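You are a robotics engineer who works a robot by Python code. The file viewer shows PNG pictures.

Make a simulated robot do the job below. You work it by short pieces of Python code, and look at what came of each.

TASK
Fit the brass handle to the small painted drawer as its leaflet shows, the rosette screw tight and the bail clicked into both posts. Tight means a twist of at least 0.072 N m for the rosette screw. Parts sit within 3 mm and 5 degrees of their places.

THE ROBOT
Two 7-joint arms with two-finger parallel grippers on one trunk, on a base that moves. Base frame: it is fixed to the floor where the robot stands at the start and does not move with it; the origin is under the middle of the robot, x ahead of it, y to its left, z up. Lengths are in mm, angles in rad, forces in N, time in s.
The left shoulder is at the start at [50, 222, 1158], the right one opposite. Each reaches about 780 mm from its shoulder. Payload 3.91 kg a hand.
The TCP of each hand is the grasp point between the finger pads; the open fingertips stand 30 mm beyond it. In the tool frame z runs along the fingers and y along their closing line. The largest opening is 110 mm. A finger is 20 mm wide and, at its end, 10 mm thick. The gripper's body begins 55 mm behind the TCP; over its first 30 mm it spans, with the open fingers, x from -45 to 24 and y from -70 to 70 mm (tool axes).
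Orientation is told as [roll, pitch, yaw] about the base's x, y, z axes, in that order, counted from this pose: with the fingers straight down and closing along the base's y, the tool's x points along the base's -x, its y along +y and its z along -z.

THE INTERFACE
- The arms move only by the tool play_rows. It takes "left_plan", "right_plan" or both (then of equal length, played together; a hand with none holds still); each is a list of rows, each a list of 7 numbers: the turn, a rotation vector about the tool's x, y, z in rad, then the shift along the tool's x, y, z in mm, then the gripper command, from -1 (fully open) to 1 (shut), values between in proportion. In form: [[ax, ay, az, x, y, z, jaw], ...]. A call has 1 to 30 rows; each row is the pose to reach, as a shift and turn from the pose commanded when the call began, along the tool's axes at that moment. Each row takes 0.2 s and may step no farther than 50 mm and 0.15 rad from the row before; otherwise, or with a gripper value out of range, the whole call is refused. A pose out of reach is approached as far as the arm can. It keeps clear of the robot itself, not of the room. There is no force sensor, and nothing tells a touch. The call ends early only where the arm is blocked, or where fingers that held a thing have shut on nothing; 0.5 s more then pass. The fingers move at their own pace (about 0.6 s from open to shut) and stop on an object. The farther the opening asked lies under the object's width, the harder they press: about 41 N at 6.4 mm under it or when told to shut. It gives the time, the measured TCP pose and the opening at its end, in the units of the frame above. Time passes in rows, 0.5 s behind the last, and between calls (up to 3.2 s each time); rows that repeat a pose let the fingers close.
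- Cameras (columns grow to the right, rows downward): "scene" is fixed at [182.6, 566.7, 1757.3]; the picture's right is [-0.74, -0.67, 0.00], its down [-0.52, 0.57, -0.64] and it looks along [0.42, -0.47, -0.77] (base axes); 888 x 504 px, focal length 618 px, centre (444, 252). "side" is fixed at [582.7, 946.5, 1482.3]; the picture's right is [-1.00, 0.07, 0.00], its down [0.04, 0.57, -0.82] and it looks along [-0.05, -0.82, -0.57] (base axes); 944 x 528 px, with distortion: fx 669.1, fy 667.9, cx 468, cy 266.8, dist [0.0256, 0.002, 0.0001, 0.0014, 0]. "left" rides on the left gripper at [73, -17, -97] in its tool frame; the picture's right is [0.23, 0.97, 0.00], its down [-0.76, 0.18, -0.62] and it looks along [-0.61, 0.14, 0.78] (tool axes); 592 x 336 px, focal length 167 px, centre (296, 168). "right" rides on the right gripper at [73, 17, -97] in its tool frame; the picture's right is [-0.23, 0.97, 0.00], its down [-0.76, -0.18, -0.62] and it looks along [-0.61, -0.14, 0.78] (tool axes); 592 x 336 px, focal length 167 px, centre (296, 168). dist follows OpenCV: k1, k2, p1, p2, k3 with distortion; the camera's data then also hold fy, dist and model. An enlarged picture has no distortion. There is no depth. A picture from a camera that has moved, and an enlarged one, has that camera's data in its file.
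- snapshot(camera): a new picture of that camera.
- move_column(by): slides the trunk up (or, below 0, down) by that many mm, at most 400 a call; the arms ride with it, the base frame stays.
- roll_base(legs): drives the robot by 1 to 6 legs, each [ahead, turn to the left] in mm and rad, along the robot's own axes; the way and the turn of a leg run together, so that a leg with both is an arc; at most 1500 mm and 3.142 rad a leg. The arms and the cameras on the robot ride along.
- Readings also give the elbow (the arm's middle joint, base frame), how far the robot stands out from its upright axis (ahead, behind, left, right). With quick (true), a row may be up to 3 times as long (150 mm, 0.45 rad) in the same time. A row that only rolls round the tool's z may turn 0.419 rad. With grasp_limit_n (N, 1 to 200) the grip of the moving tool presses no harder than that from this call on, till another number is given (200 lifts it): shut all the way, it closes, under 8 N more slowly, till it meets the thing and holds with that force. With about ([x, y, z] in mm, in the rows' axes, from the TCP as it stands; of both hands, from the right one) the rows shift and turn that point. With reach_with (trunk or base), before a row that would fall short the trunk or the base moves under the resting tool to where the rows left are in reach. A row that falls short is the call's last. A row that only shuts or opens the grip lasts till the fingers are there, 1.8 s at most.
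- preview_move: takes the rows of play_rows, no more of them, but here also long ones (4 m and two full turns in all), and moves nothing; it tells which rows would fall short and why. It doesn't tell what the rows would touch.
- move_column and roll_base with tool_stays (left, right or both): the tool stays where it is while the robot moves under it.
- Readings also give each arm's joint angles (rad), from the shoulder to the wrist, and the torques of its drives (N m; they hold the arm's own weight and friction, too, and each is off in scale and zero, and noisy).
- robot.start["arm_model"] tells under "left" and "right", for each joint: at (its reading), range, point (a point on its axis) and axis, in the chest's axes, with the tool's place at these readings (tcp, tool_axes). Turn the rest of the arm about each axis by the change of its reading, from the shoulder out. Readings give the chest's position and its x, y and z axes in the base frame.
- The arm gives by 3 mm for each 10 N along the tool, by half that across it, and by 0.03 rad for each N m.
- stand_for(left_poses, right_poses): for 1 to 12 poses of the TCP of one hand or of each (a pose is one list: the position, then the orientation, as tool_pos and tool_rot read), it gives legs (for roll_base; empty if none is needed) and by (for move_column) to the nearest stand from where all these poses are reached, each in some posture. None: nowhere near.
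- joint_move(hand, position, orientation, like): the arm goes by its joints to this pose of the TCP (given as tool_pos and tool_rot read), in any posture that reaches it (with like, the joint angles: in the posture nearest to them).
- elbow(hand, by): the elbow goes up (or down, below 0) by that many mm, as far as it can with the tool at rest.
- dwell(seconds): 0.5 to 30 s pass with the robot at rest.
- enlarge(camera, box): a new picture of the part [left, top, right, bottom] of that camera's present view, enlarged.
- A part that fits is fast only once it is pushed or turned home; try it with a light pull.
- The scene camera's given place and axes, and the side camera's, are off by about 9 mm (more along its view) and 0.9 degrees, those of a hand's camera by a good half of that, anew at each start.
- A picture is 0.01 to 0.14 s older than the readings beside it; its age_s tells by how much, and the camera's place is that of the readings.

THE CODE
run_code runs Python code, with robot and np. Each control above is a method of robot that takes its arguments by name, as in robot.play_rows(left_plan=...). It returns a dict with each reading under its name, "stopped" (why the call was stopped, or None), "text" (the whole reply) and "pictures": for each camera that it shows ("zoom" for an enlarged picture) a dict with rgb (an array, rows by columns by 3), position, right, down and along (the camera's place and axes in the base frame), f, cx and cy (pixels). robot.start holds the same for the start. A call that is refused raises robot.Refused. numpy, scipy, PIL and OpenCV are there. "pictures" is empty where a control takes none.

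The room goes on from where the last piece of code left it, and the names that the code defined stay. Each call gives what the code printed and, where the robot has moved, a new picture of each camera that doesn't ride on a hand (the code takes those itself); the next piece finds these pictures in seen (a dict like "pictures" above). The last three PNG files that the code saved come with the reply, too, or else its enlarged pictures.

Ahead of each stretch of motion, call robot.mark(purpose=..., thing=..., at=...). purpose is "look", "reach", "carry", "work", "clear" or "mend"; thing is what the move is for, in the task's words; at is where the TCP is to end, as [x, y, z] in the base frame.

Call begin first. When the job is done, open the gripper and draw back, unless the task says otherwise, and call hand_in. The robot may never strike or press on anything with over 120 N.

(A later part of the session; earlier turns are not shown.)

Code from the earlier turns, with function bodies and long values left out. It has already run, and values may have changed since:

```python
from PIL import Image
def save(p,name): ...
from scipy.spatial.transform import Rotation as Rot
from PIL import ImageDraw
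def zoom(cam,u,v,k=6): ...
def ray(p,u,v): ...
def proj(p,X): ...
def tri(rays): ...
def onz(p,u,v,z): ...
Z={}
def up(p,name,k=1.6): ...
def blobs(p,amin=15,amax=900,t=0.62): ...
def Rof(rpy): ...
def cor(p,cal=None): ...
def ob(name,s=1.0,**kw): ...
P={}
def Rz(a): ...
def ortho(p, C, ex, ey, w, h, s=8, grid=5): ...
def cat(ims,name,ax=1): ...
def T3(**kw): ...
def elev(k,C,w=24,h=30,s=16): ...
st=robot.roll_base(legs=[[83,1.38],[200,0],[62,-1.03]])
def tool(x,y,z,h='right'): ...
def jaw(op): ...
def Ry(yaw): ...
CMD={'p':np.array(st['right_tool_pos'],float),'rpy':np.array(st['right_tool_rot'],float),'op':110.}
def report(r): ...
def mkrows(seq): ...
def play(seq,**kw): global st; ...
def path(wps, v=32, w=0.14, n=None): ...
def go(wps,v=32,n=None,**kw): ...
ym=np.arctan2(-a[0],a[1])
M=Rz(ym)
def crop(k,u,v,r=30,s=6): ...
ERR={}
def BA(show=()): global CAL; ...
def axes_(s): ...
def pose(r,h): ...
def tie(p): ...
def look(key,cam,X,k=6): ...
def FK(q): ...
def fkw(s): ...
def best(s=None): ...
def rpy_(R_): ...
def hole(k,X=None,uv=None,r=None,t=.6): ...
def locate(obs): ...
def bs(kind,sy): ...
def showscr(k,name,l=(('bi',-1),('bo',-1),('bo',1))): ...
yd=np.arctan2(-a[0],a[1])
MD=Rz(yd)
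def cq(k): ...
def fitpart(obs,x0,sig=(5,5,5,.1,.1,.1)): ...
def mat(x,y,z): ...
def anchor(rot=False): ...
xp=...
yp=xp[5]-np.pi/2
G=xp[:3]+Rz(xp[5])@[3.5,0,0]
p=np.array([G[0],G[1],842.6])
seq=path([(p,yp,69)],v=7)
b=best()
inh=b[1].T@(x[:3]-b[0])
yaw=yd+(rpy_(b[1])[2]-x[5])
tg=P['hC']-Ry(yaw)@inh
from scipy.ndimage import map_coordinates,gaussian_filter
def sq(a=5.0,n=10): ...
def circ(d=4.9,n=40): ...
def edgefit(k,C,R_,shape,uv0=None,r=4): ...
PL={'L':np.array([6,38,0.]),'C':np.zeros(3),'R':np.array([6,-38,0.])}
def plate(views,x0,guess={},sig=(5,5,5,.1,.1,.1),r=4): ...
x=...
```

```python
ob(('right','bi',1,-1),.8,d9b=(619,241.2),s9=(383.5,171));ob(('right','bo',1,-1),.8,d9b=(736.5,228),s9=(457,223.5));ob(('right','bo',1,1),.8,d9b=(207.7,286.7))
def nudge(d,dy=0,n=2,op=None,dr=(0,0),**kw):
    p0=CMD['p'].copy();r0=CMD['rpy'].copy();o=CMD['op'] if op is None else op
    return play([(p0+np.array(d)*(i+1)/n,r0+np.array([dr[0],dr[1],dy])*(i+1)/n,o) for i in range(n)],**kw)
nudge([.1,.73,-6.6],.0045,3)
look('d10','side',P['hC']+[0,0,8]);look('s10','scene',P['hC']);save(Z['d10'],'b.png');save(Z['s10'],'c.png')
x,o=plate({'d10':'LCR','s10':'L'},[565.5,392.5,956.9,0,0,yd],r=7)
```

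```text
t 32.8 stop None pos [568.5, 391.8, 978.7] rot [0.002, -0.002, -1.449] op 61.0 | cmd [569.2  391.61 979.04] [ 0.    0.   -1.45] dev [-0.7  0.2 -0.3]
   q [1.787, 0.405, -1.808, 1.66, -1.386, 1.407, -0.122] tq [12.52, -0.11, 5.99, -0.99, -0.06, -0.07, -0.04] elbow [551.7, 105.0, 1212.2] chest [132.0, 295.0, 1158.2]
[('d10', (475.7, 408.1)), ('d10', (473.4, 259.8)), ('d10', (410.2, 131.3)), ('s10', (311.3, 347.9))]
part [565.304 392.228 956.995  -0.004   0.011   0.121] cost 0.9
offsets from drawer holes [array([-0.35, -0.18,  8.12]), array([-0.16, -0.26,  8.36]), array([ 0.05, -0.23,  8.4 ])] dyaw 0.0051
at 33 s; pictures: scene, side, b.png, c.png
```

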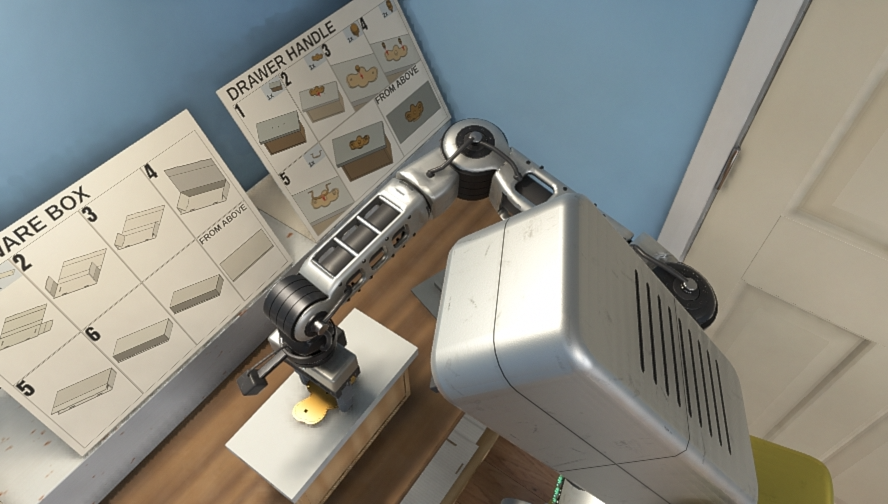

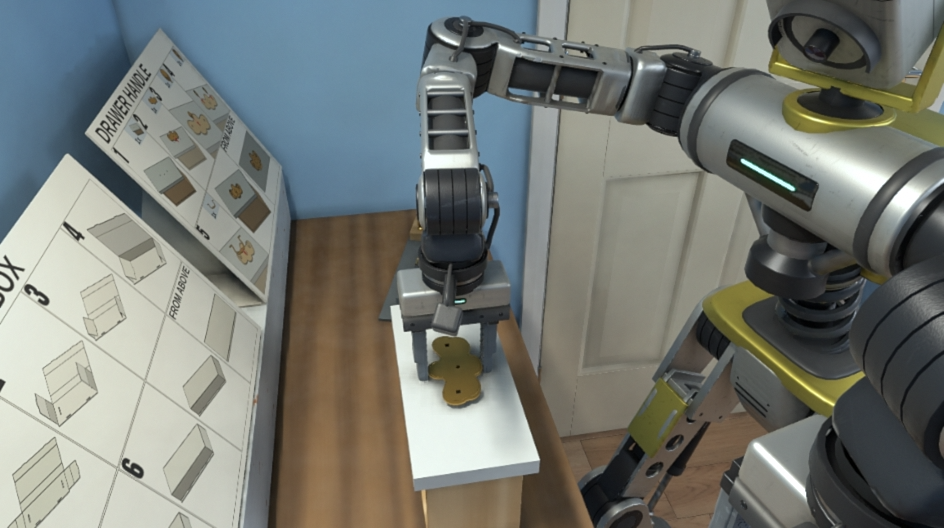

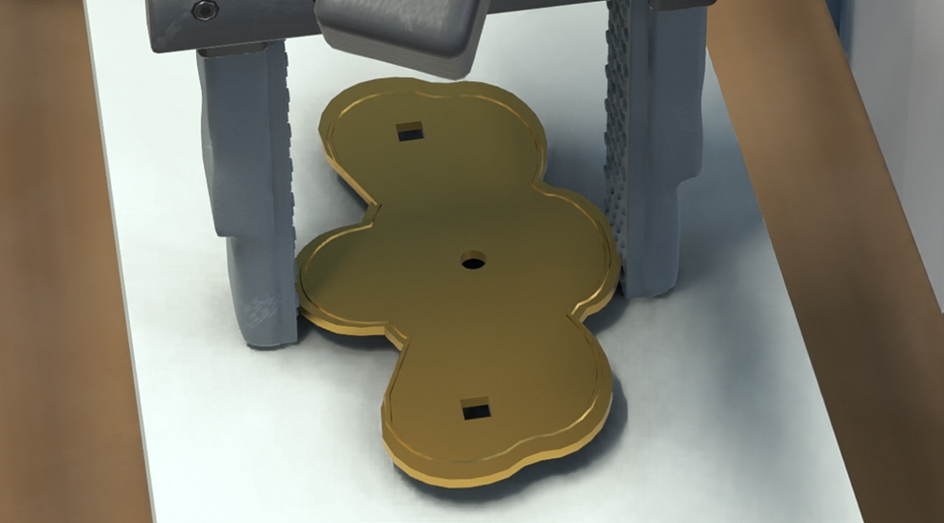

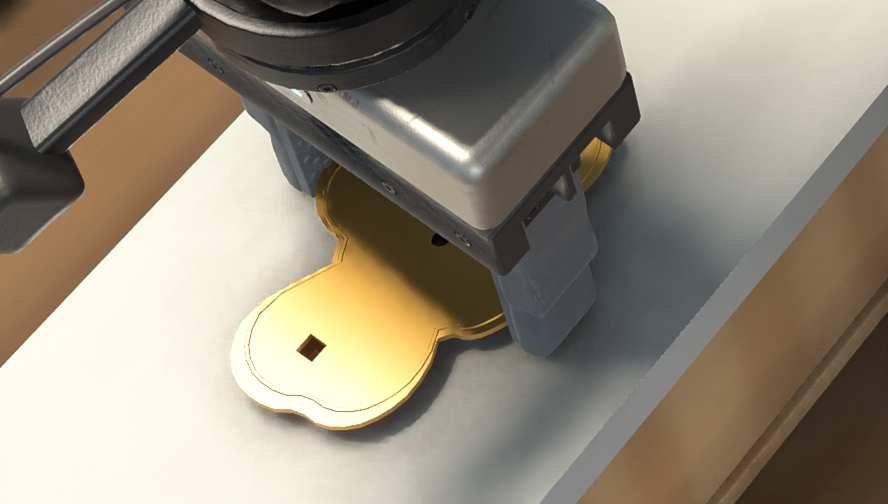

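```python
p=CMD['p']+[.15,.25,-.6];rp=CMD['rpy']+[0,0,-.003]
play([(p,rp,0),(p,rp,0),(p,rp,65)])
look('d11','side',P['hC']+[0,0,4]);look('s11','scene',P['hC']);look('r11','right',P['hC'],2.5);up(Z['r11'],'a.png');save(Z['d11'],'b.png');save(Z['s11'],'c.png')
x,o=plate({'d11':'LCR','s11':'L'},[565.5,392.5,950.6,0,0,yd],r=8)
```

```text
t 34.0 stop None pos [570.7, 392.3, 980.2] rot [0.002, 0.0, -1.455] op 65.7 | cmd [569.35 391.86 978.44] [ 0.     0.    -1.453] dev [1.3 0.4 1.8]
   q [1.787, 0.401, -1.808, 1.655, -1.386, 1.408, -0.117] tq [12.11, -0.49, 5.95, -1.21, -0.05, -0.02, 0.0] elbow [551.7, 105.0, 1212.2] chest [131.9, 295.0, 1158.2]
[('d11', (470.1, 417.1)), ('d11', (469.2, 269.2)), ('d11', (407.3, 140.5)), ('s11', (310.4, 357.5))]
part [566.241 392.912 950.678   0.001   0.      0.116] cost 0.6
offsets from drawer holes [array([0.8 , 0.5 , 2.06]), array([0.78, 0.43, 2.04]), array([0.78, 0.4 , 1.96])] dyaw -0.0005
at 34 s; pictures: scene, side, a.png, b.png, c.png
```

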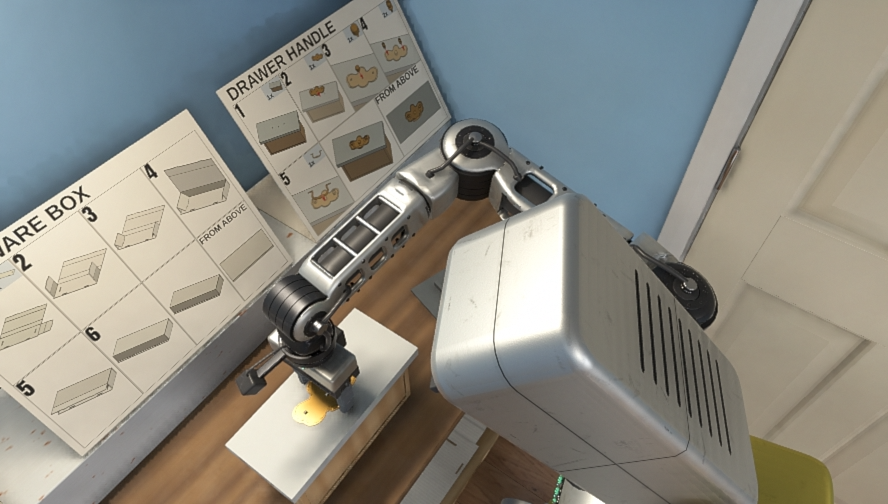

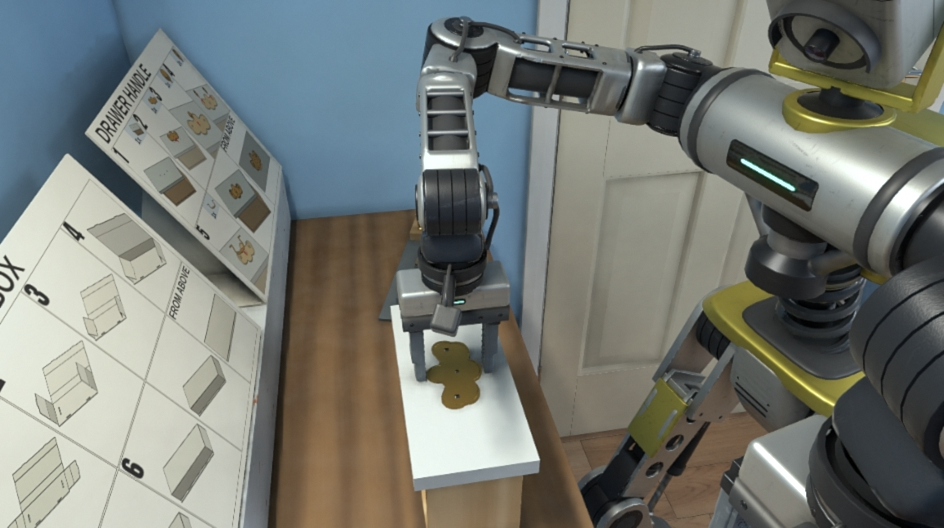

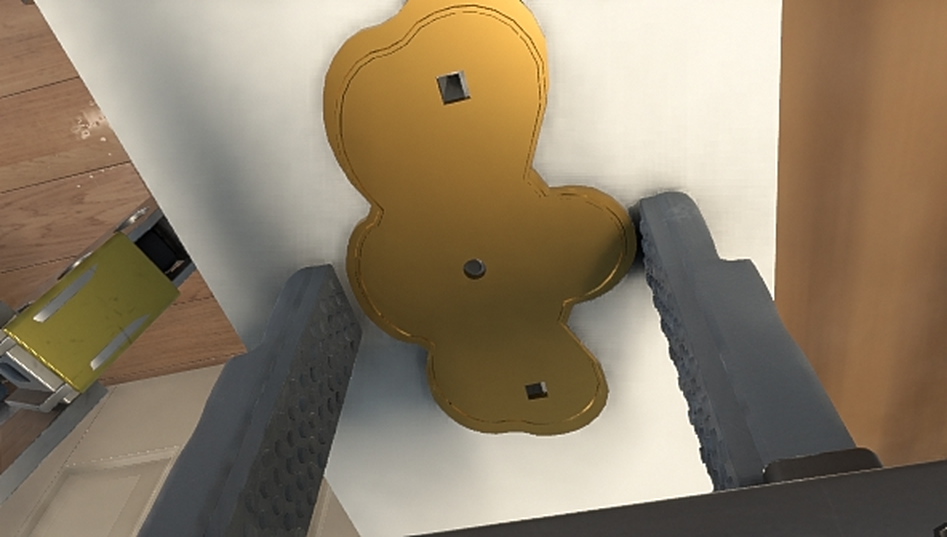

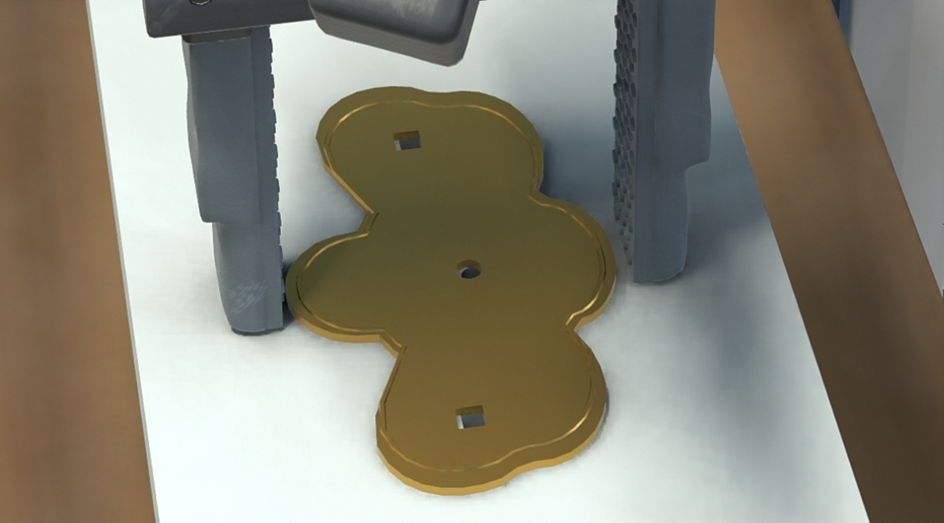

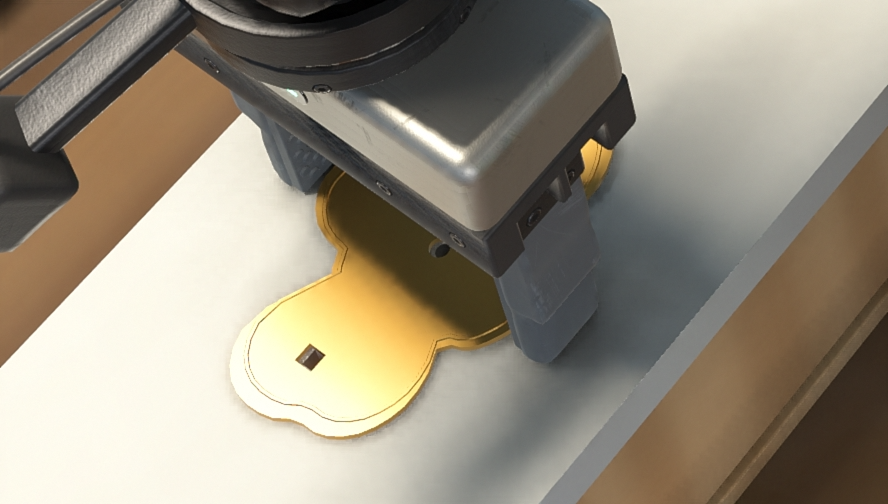

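```python
robot.mark(purpose='work',thing='brass handle backplate',at=[568.8,391.6,978.5])
p0=CMD['p'].copy();rp=CMD['rpy'].copy();p=p0+[-.55,-.3,0]
play([(p0,rp,0),(p,rp,0)],grasp_limit_n=8)
look('d12','side',P['hC']+[0,0,16]);look('s12','scene',P['hC']);look('r12','right',P['hC']+MD@[3,3,0],4);up(Z['r12'],'a.png',2);save(Z['d12'],'b.png')
x,o=plate({'d12':'LCR','s12':'L'},[565.5,392.5,950.6,0,0,yd],r=8)
```

```text
t 34.9 stop None pos [569.8, 391.7, 978.8] rot [0.002, 0.0, -1.455] op 61.4 | cmd [568.8  391.56 978.44] [ 0.     0.    -1.453] dev [1.  0.1 0.4]
   q [1.787, 0.401, -1.808, 1.66, -1.386, 1.407, -0.113] tq [12.63, -0.04, 5.94, -0.44, 0.13, -0.13, 0.03] elbow [551.7, 105.0, 1212.2] chest [132.1, 295.0, 1158.2]
[('d12', (477.1, 464.0)), ('d12', (475.2, 316.3)), ('d12', (413.7, 187.6)), ('s12', (313.4, 359.9))]
part [565.036 392.927 950.729   0.003  -0.008   0.115] cost 1.5
offsets from drawer holes [array([-0.38,  0.51,  2.22]), array([-0.43,  0.44,  2.09]), array([-0.45,  0.41,  2.  ])] dyaw -0.0011
at 35 s; pictures: scene, side, a.png, b.png
```

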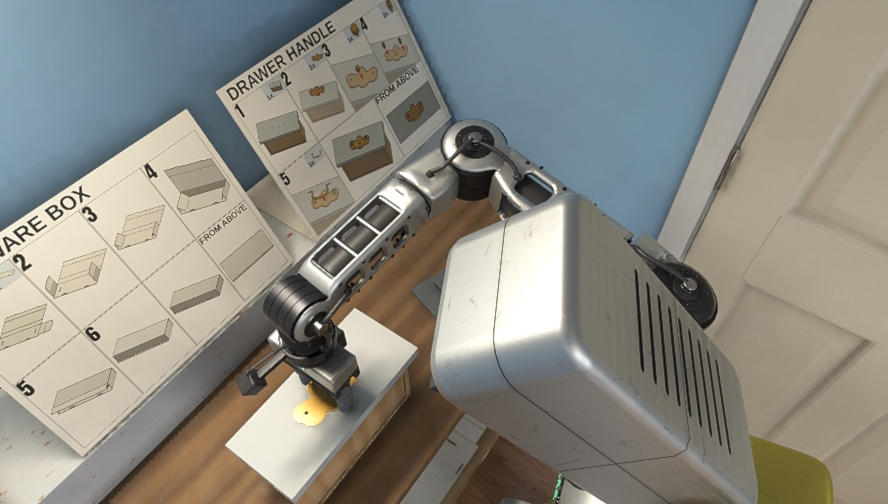

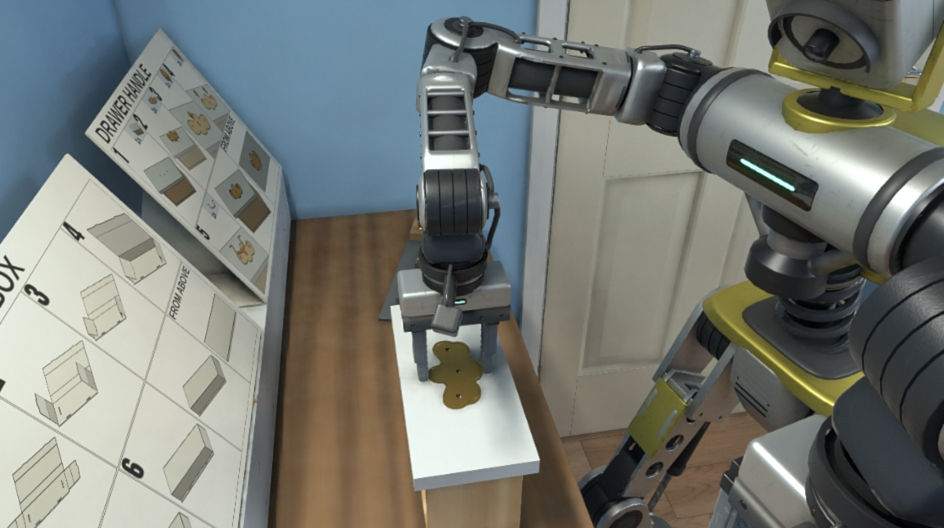

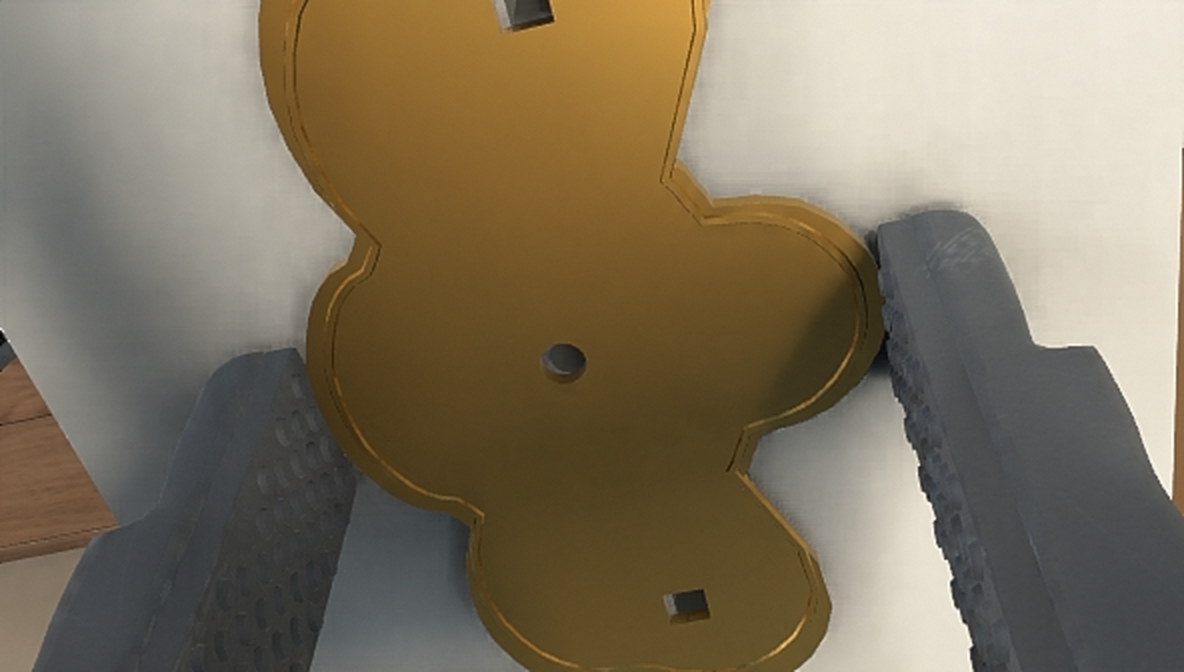

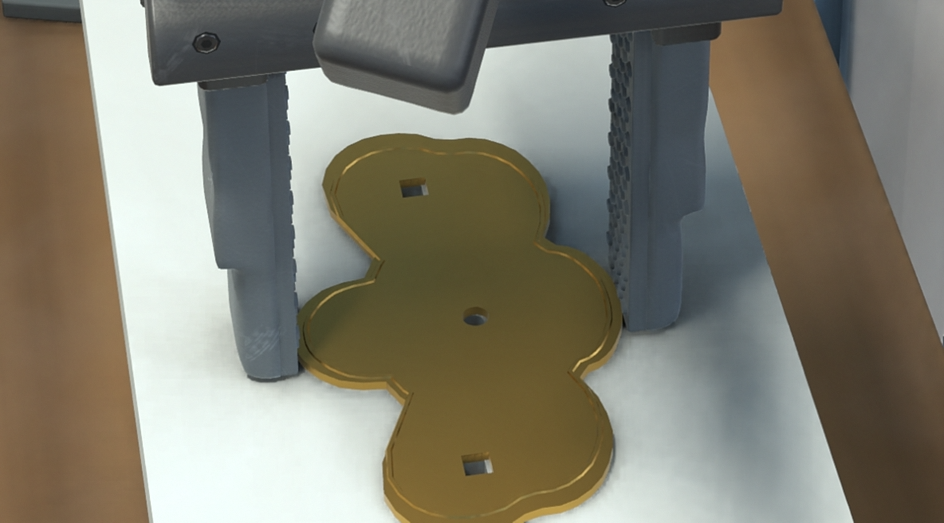

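```python
nudge([.45,-.45,0],0,1)
look('d13','side',P['hC']+[0,0,16]);look('s13','scene',P['hC']);look('r13','right',P['hC']+MD@[3,18,0],5);up(Z['r13'],'a.png',2);save(Z['d13'],'b.png')
x,o=plate({'d13':'LCR','s13':'L'},[565.5,392.5,950.6,0,0,yd],r=8)
```

```text
t 35.3 stop None pos [569.7, 391.6, 978.8] rot [0.003, -0.001, -1.453] op 61.4 | cmd [569.25 391.11 978.44] [ 0.     0.    -1.453] dev [0.4 0.5 0.4]
   q [1.787, 0.403, -1.808, 1.66, -1.386, 1.407, -0.113] tq [12.34, 0.97, 5.87, -1.37, -0.15, 0.18, -0.1] elbow [551.7, 105.0, 1212.2] chest [131.9, 295.1, 1158.2]
[('d13', (478.5, 464.0)), ('d13', (476.4, 316.3)), ('d13', (414.9, 187.6)), ('s13', (315.0, 361.1))]
part [564.775 392.779 950.571   0.002  -0.004   0.116] cost 0.2
offsets from drawer holes [array([-0.68,  0.37,  2.  ]), array([-0.69,  0.29,  1.93]), array([-0.68,  0.27,  1.87])] dyaw -0.0001
at 35 s; pictures: scene, side, a.png, b.png
```

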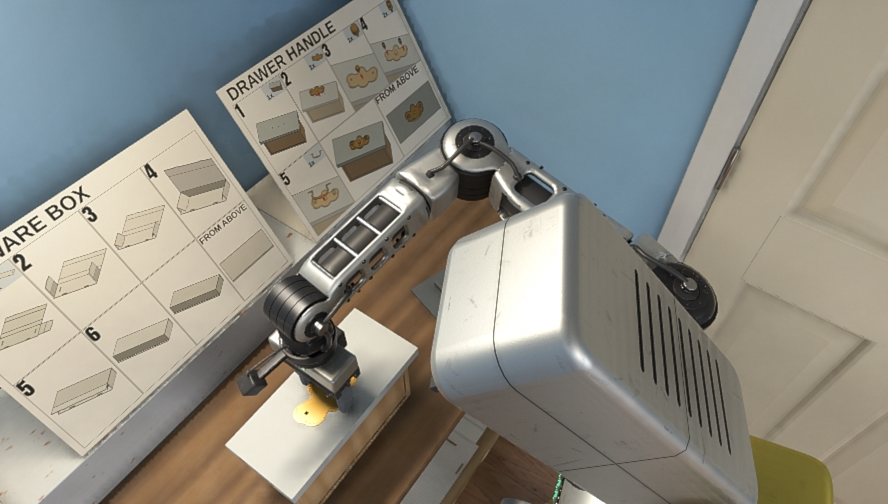

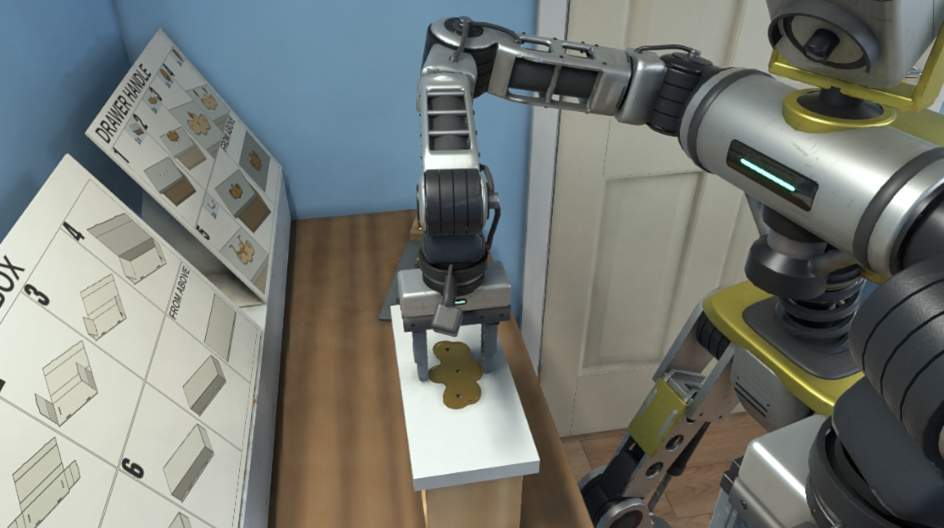

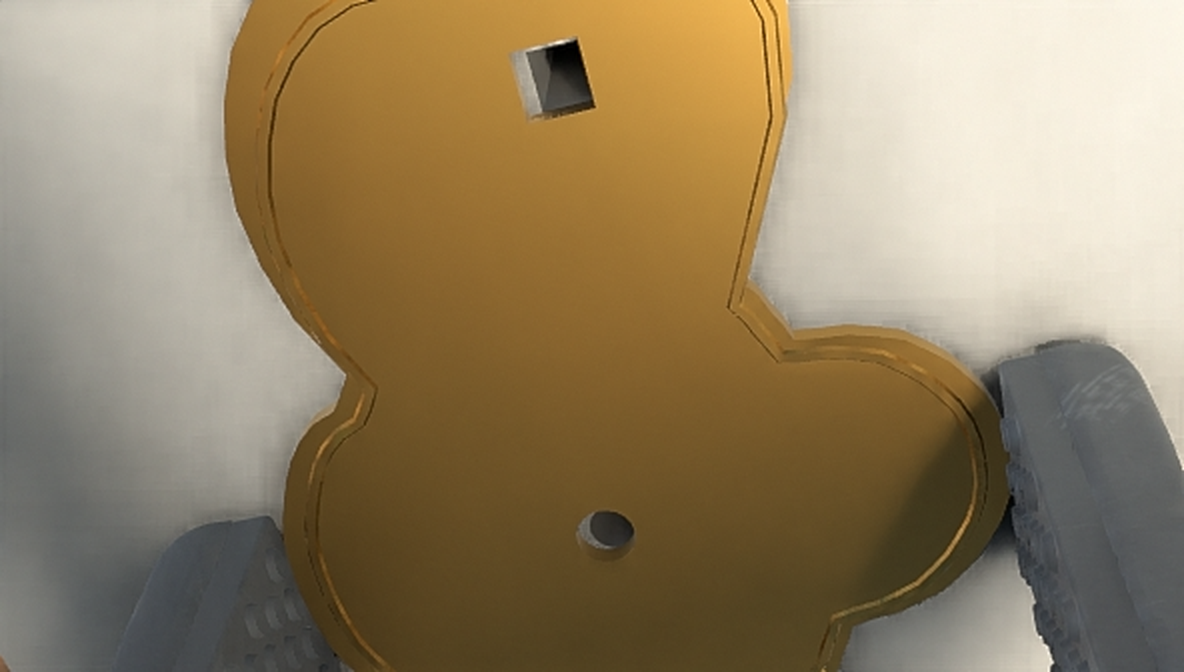

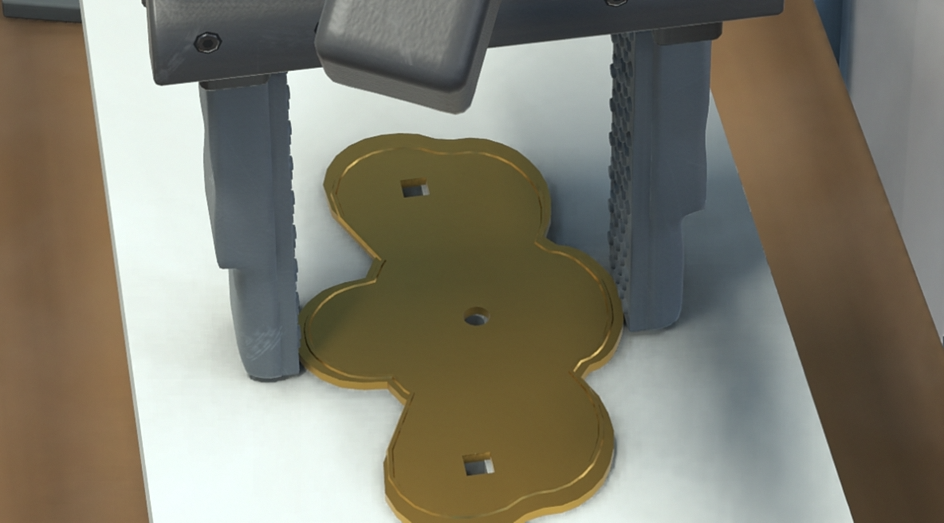

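```python
look('d14','side',P['hC']+[0,0,16]);look('s14','scene',P['hC'])
x,o=plate({'d14':'LCR','s14':'L'},[565.5,392.5,950.6,0,0,yd],r=8)
look('dc','side',P['cNL']);print(proj(cor(Z['dc']),P['cNL']));look('dc2','side',P['cFL']);print(proj(cor(Z['dc2']),P['cFL']))
cat([crop('dc',*proj(cor(Z['dc']),P['cNL'])),crop('dc2',*proj(cor(Z['dc2']),P['cFL'])),crop('d14',275,370),crop('d14',648,320)],'a.png')
look('d14b','side',tool(24,0,-64))
def scr_obs(keys,l=(('bi',-1),('bo',-1),('bo',1)),r=6):
    b=best();o=[]
    for k in keys:
        for a in l:
            Rr=b[1]@np.array([[0,0,1],[1,0,0],[0,1,0.]])
            o.append((k,bs(*a),edgefit(k,b[0]+b[1]@bs(*a),Rr,circ(4.6),r=r)))
    return o
o=scr_obs(['d14b'])+scr_obs(['s14'],(('bi',-1),('bo',-1)));print(o);locate(o);showscr('s14','b.png')
```

```text
[('d14', (478.5, 464.0)), ('d14', (476.4, 316.3)), ('d14', (414.7, 187.6)), ('s14', (315.0, 361.1))]
part [564.789 392.781 950.573   0.002  -0.005   0.116] cost 0.1
offsets from drawer holes [array([-0.68,  0.37,  2.  ]), array([-0.67,  0.29,  1.94]), array([-0.64,  0.28,  1.87])] dyaw 0.0004
[474.229 267.992]
[472.951 265.99 ]
[('d14b', array([ 23.416, -25.138, -64.142]), (np.float64(616.6), np.float64(239.5))), ('d14b', array([ 23.407, -45.831, -64.148]), (np.float64(733.6), np.float64(226.1))), ('d14b', array([ 23.407,  45.831, -64.148]), (np.float64(207.9), np.float64(285.8))), ('s14', array([ 23.416, -25.138, -64.142]), (np.float64(378.4), np.float64(194.0))), ('s14', array([ 23.407, -45.831, -64.148]), (np.float64(461.4), np.float64(243.5)))]
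located [568.439 392.345 979.923] [ 0.003 -0.002 -1.453] cost 81.3 fk [568.003 392.122 979.488]
[array([383.285, 192.249]), array([456.71 , 244.175]), array([141.758,  21.188])]
at 35 s; pictures: a.png, b.png
```

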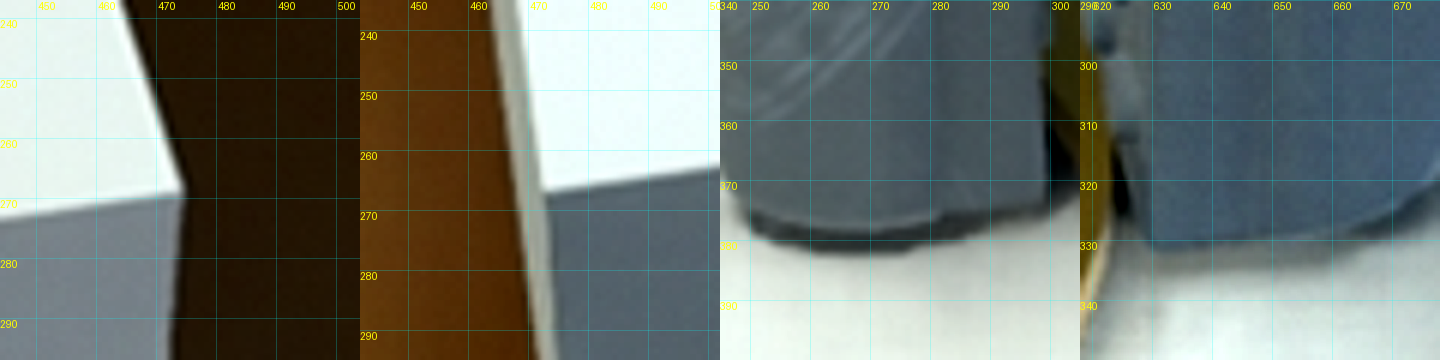

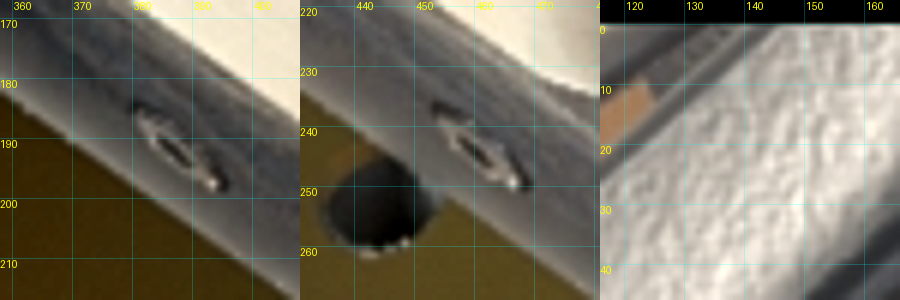

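```python
ERR.pop((st['time_s'],'right'))
nudge([.5,-.1,0],0,2)
look('d15','side',P['hC']+[0,0,16]);look('s15','scene',P['hC']);look('r15','right',P['hC']+MD@[3,18,0],5);up(Z['r15'],'a.png',2)
x,o=plate({'d15':'LCR','s15':'L'},[565.5,392.5,950.6,0,0,yd],r=8)
```

```text
t 35.8 stop None pos [569.0, 390.4, 979.5] rot [0.003, -0.003, -1.456] op 61.4 | cmd [569.75 391.01 978.44] [ 0.     0.    -1.453] dev [-0.8 -0.6  1.1]
   q [1.787, 0.407, -1.808, 1.66, -1.386, 1.407, -0.117] tq [12.46, 1.26, 5.76, -1.21, -0.22, 0.17, -0.04] elbow [547.5, 104.9, 1212.3] chest [131.8, 295.1, 1158.2]
[('d15', (473.9, 461.2)), ('d15', (473.4, 313.7)), ('d15', (410.5, 185.2)), ('s15', (315.4, 356.9))]
part [565.502 392.051 950.592   0.001  -0.004   0.116] cost 3.4
offsets from drawer holes [array([ 0.04, -0.36,  2.02]), array([ 0.04, -0.44,  1.96]), array([ 0.06, -0.46,  1.89])] dyaw 0.0002
at 36 s; pictures: scene, side, a.png
```

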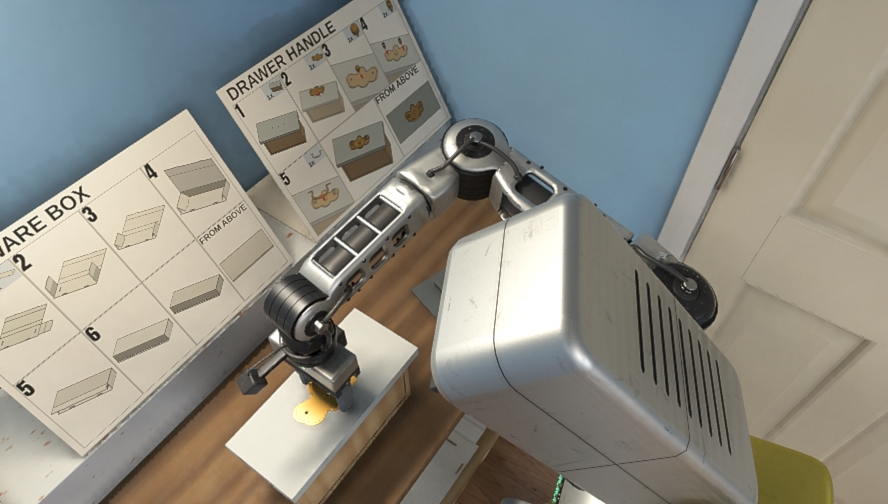

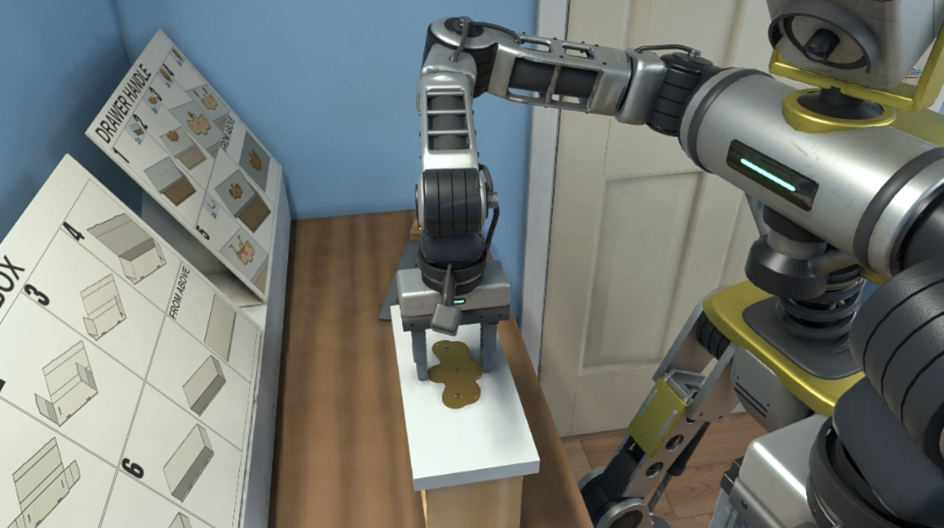

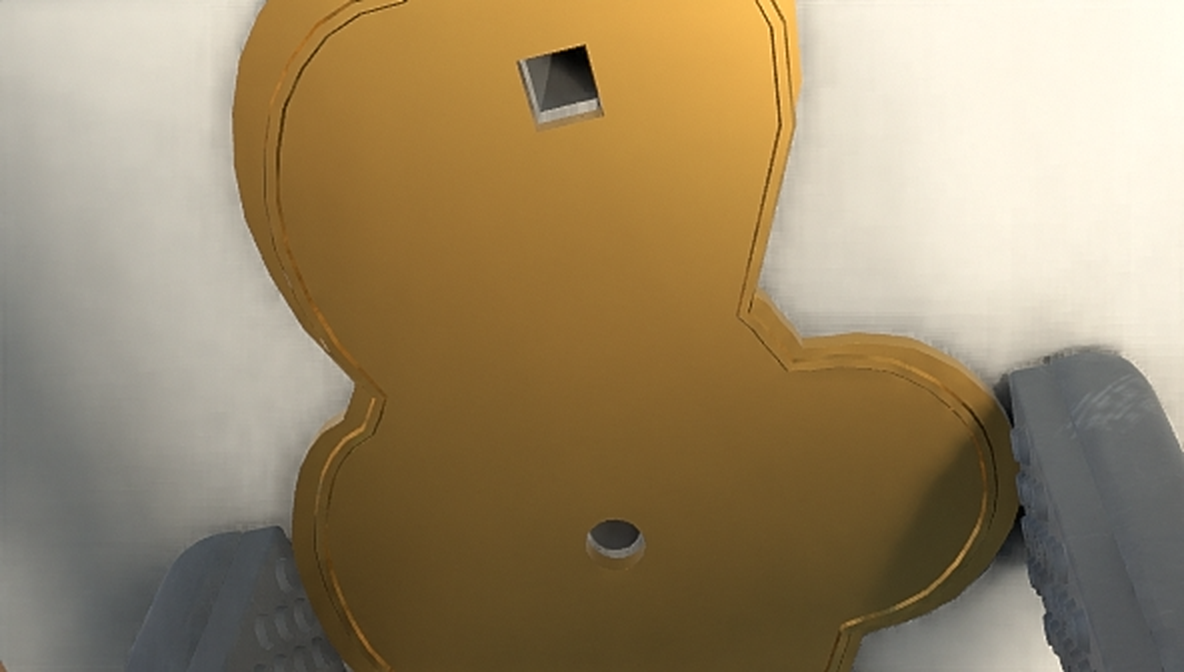

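```python
SC=T3(s_block=(556,176),d_block=(492,157),l_block=(182,144))[0];zb=P['b1'][2];print(SC,zb)
robot.mark(purpose='clear',thing='brass handle backplate',at=[569.7,391,1010])
nudge([0,0,0],0,1,op=72)
look('d16','side',P['hC']+[0,0,16]);look('s16','scene',P['hC'])
x,o=plate({'d16':'LCR','s16':'L'},[565.5,392.5,950.6,0,0,yd],r=8)
if np.abs(x[:2]-P['hC'][:2]).max()<.56:
    p=CMD['p'].copy();ys=ym-np.pi/2
    robot.mark(purpose='reach',thing='rosette screw',at=[float(SC[0]),float(SC[1]),float(zb+31.5)])
    go([(p+[0,0,18],CMD['rpy'][2],72),(p+[0,-50,40],-1.48,60),([572,150,1005],-1.6,34),([SC[0],SC[1]+25,915],ys,30),([SC[0],SC[1],zb+52],ys,30)],v=36)
    look('r17','right',SC+[0,0,6],2.5);look('d17','side',SC+[0,0,25]);up(Z['r17'],'a.png',2);save(Z['d17'],'b.png')
    look('d17p','side',P['hC']);look('s17p','scene',P['hC']);save(Z['s17p'],'c.png')
    x,o=plate({'d17p':'LCR','s17p':'LCR'},[565.5,392.5,950.6,0,0,yd],r=8)
```

```text
[ 573.936 -145.802  826.722] 821.586340832916
t 36.4 stop None pos [569.5, 390.2, 980.3] rot [0.003, -0.003, -1.456] op 71.5 | cmd [569.75 391.01 978.44] [ 0.     0.    -1.453] dev [-0.3 -0.8  1.9]
   q [1.787, 0.408, -1.808, 1.66, -1.386, 1.408, -0.117] tq [12.02, -0.53, 5.59, -0.96, -0.11, -0.07, 0.02] elbow [548.6, 107.2, 1214.2] chest [131.9, 295.0, 1158.2]
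[('d16', (473.9, 460.8)), ('d16', (473.0, 313.3)), ('d16', (410.5, 184.8)), ('s16', (315.4, 356.7))]
part [565.523 392.023 950.671   0.001  -0.004   0.116] cost 1.6
offsets from drawer holes [array([ 0.05, -0.39,  2.09]), array([ 0.06, -0.46,  2.04]), array([ 0.09, -0.48,  1.97])] dyaw 0.0003
18 rows
t 40.5 stop None pos [573.7, -147.5, 875.7] rot [0.006, 0.001, -1.762] op 29.6 | cmd [ 573.94 -145.8   873.59] [ 0.    0.   -1.76] dev [-0.2 -1.7  2.1]
   q [1.862, 1.873, -2.08, 1.703, -1.688, 1.349, -1.159] tq [2.16, -3.44, 5.83, 0.55, -0.12, 0.05, 0.03] elbow [292.6, -190.6, 1129.1] chest [131.7, 294.1, 1158.0]
[('d17p', (473.7, 401.1)), ('d17p', (472.2, 253.6)), ('d17p', (410.5, 125.5)), ('s17p', (315.4, 356.7)), ('s17p', (444.6, 246.8)), ('s17p', (531.0, 115.1))]
part [565.573 392.003 950.681   0.002   0.002   0.117] cost 0.4
offsets from drawer holes [array([ 0.1 , -0.41,  2.09]), array([ 0.11, -0.48,  2.04]), array([ 0.14, -0.5 ,  1.92])] dyaw 0.0005
at 41 s; pictures: scene, side, a.png, b.png, c.png
```

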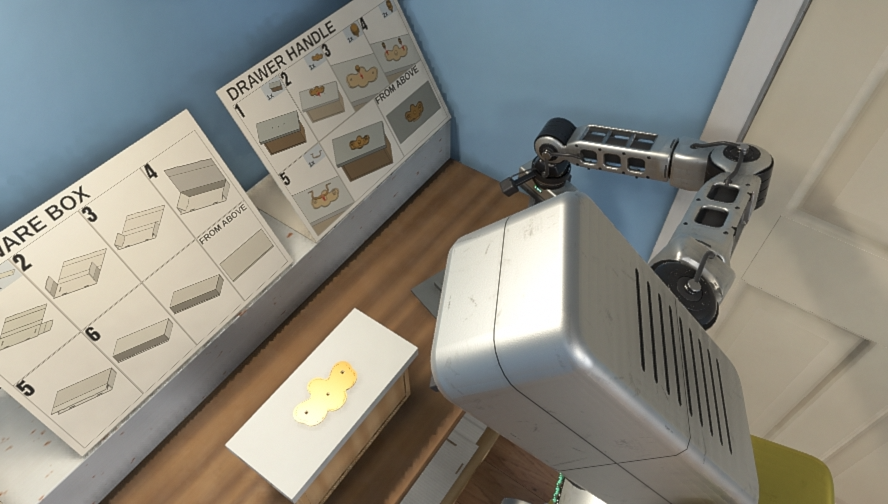

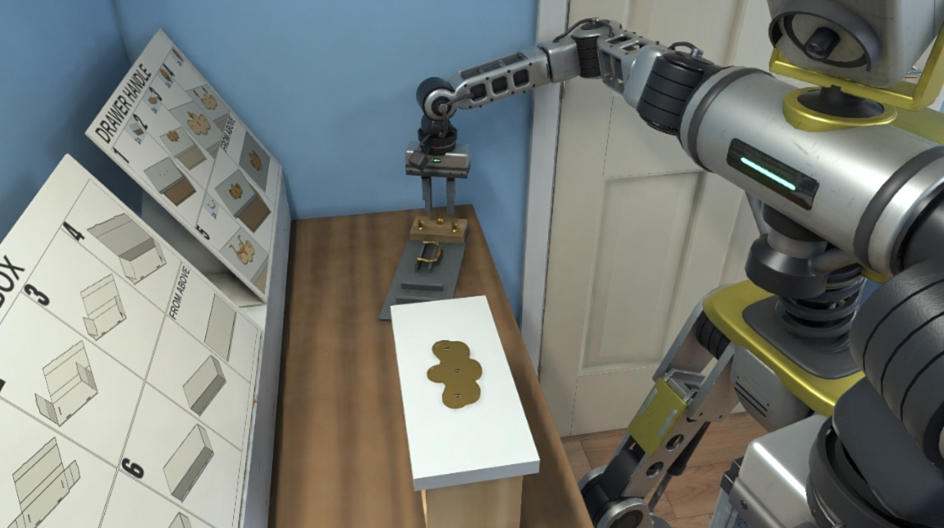

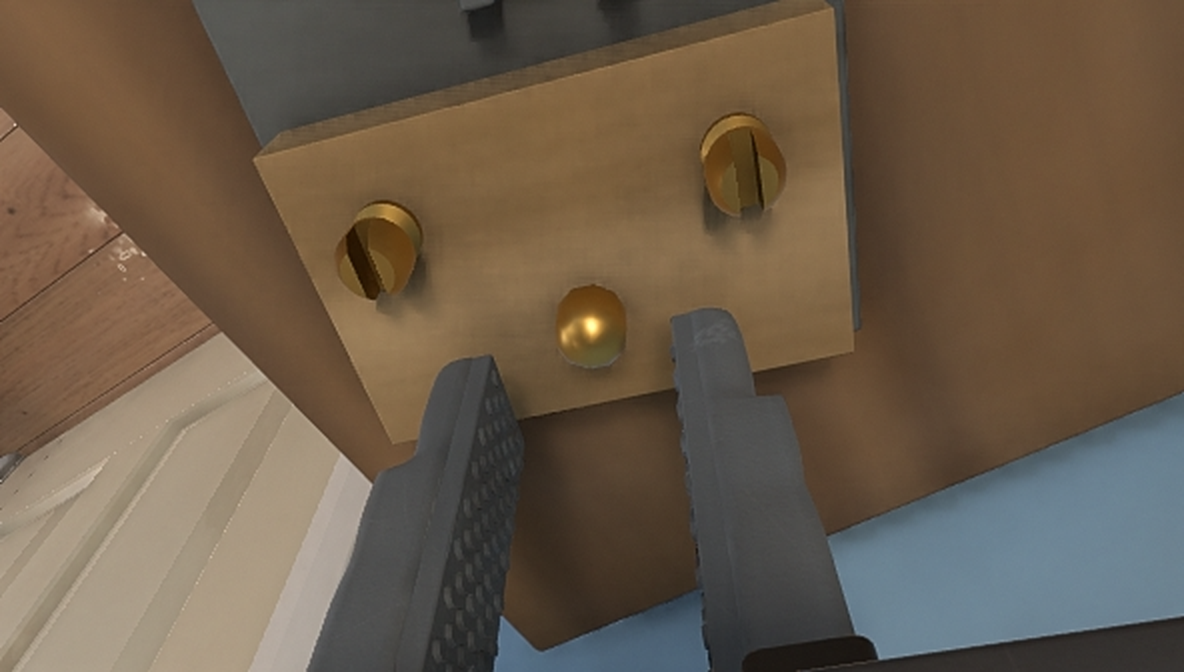

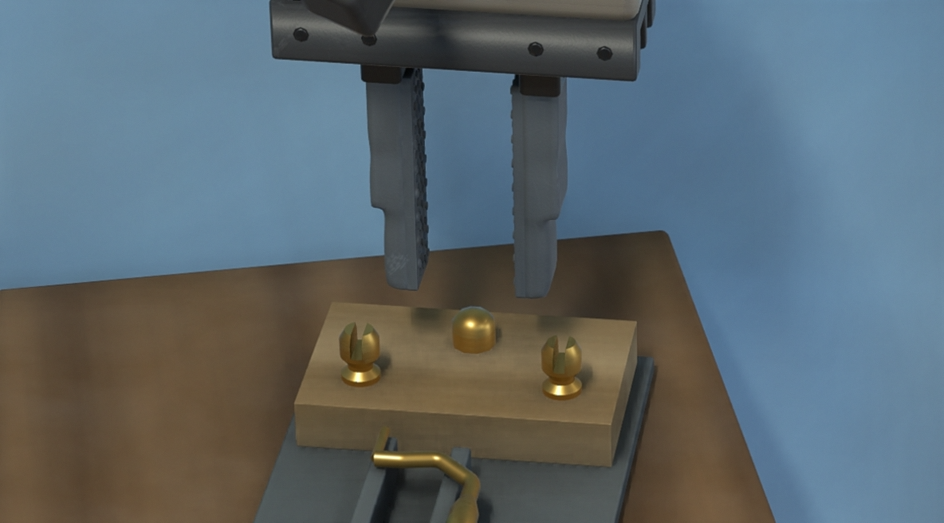

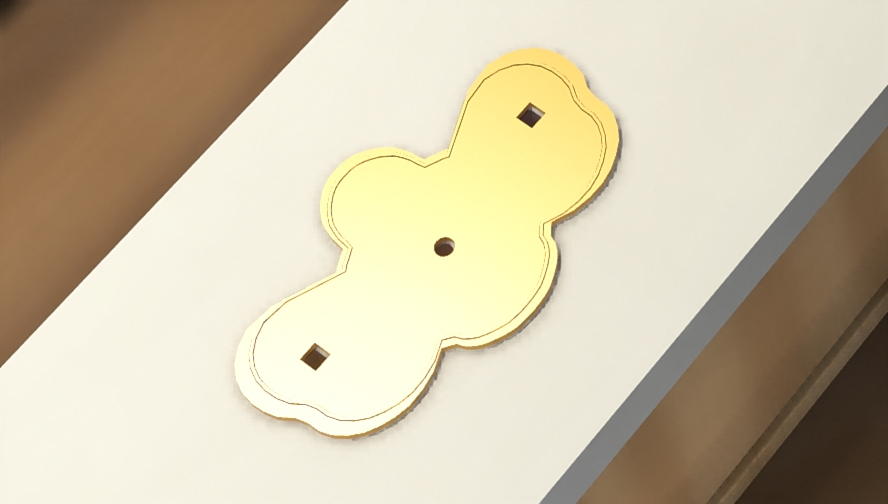

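```python
for n,uv in {'b3':(254,158),'b4':(832,7),'b1':(854,350),'b2':(392,444)}.items(): ob(n,1,r17=(uv[0]/2,uv[1]/2))
o=scr_obs(['d17']);print(o)
for (k,X,uv),a in zip(o,(('bi',-1),('bo',-1),('bo',1))):ob(('right',a[0],1,a[1]),.8,d17=uv)
BA(['b1','b2','b3','b4','hC','pC'])
zb=P['b1'][2];SC=T3(s_block=(556,176),d_block=(492,157),l_block=(182,144))[0]
PF=T3(s_block=(434.5,162),d_block=(379,204),l_block=(263,211))[0];PN=T3(s_block=(565.5,280),d_block=(579.5,217),l_block=(222,105))[0];print(SC,PF,PN,best()[0])
look('r17s','right',SC);look('r17F','right',PF+[0,0,9]);look('r17N','right',PN+[0,0,9])
def overlay(k,curves,C,r=60,s=4):
    q=cq(k);u,v=proj(q,C);u,v=int(u),int(v)
    im=Image.fromarray(Z[k]['rgb']).crop((u-r,v-r,u+r,v+r)).resize((2*r*s,2*r*s),Image.BICUBIC);d=ImageDraw.Draw(im,'RGBA')
    for c in curves:d.line([tuple(x) for x in (proj(q,c)-[u-r,v-r])*s],fill=(0,255,255,170))
    return np.array(im)
def ring(C,d,R_=np.eye(3)):
    t=np.linspace(0,2*np.pi,49);return np.array(C)+(np.c_[np.cos(t),np.sin(t),0*t]*d/2)@R_.T
def box(C,a,b,R_=np.eye(3)): return np.array(C)+(np.array([[1,1,0],[1,-1,0],[-1,-1,0],[-1,1,0],[1,1,0]])*[a/2,b/2,0])@R_.T
def screwm(B,R_=np.eye(3)):return [ring(B+R_@[0,0,z],d,R_) for z,d in((0,13.6),(8,13.4))]
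def postm(B,R_):return [ring(B+R_@[0,0,z],d,R_) for z,d in((0,12.6),(1.8,12.6),(17.7,8.6))]+[box(B+R_@[0,0,9.7],3.6,12,R_)]
SB=np.r_[SC[:2],zb];BF=np.r_[PF[:2],zb];BN=np.r_[PN[:2],zb]
def showblock():
    cat([np.concatenate([overlay(a,screwm(SB),SB+[0,0,6]),overlay(b,postm(BF,M),BF+[0,0,9]),overlay(c,postm(BN,M),BN+[0,0,9])],1) for a,b,c in(('r17s','r17F','r17N'),('d17',)*3)],'a.png',0)
showblock()
```

```text
[('d17', array([ 23.416, -25.138, -64.142]), (np.float64(535.8), np.float64(49.1))), ('d17', array([ 23.407, -45.831, -64.148]), (np.float64(604.8), np.float64(53.4))), ('d17', array([ 23.407,  45.831, -64.148]), (np.float64(301.0), np.float64(34.5)))]
cost 41.424761831598694 dof 165
scene [-1.13  -0.998 -7.691] [-16.605  -2.473   2.449] [0.952 0.944 1.09 ] [0.872 0.99  0.962]
side [-4.423  1.446  2.579] [ 3.501 -4.957 -1.391] [0.821 0.902 1.198] [0.824 0.86  0.968]
left [ 4.101 -0.378  1.151] [-3.116  6.402 -0.692] [0.402 0.566 0.719] [2.164 1.788 1.41 ]
right [ 2.924 -3.118 -0.049] [-4.024 -1.667 -0.579] [0.121 0.386 0.53 ] [1.469 1.065 0.796]
b1 [ 619.3 -174.6  821.7] [0.4 0.6 0.7]
b2 [ 521.5 -155.8  821.7] [0.4 0.6 0.7]
b3 [533.1 -94.2 821.7] [0.4 0.5 0.7]
b4 [ 630.8 -113.   821.7] [0.4 0.5 0.7]
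hC [565.5 392.7 948.5] [0.3 0.3 0.6]
pC [610.4  60.8 819.7] [0.3 0.4 0.7]
{'tip': array([ 9.731,  0.712, 29.947]), 'scr': array([  5.557,  16.342, -48.324]), 'bi': array([ 23.318,  25.183, -64.027]), 'bo': array([ 23.311,  45.911, -64.032])}
(0.0, 'left') [-0.   0.6  0.   0.6 -0.3 -0. ]
(0.0, 'right') [ 0.2  0.1  0.   0.1 -0.1 -0. ]
(7.7, 'right') [-0.4 -0.  -0.2 -0.1  0.2 -0.4]
(12.6, 'right') [-0.1 -0.3  0.3  0.1  0.   0.1]
(13.8, 'right') [-0.2 -0.7  0.6  0.1  0.   0.1]
(31.9, 'right') [ 0.1 -0.2  0.1  0.1  0.3  0.2]
(40.5, 'right') [ 0.4  0.5 -0.8 -0.2  0.2 -0.2]
[(('right', 'tip', -1, 1), 'r_f', array([-0.5, -2. ]))]
[ 573.797 -145.746  826.929] [ 609.98  -127.833  822.139] [ 547.184 -115.987  822.339] [ 574.032 -147.27   874.973]
at 41 s; pictures: a.png
```

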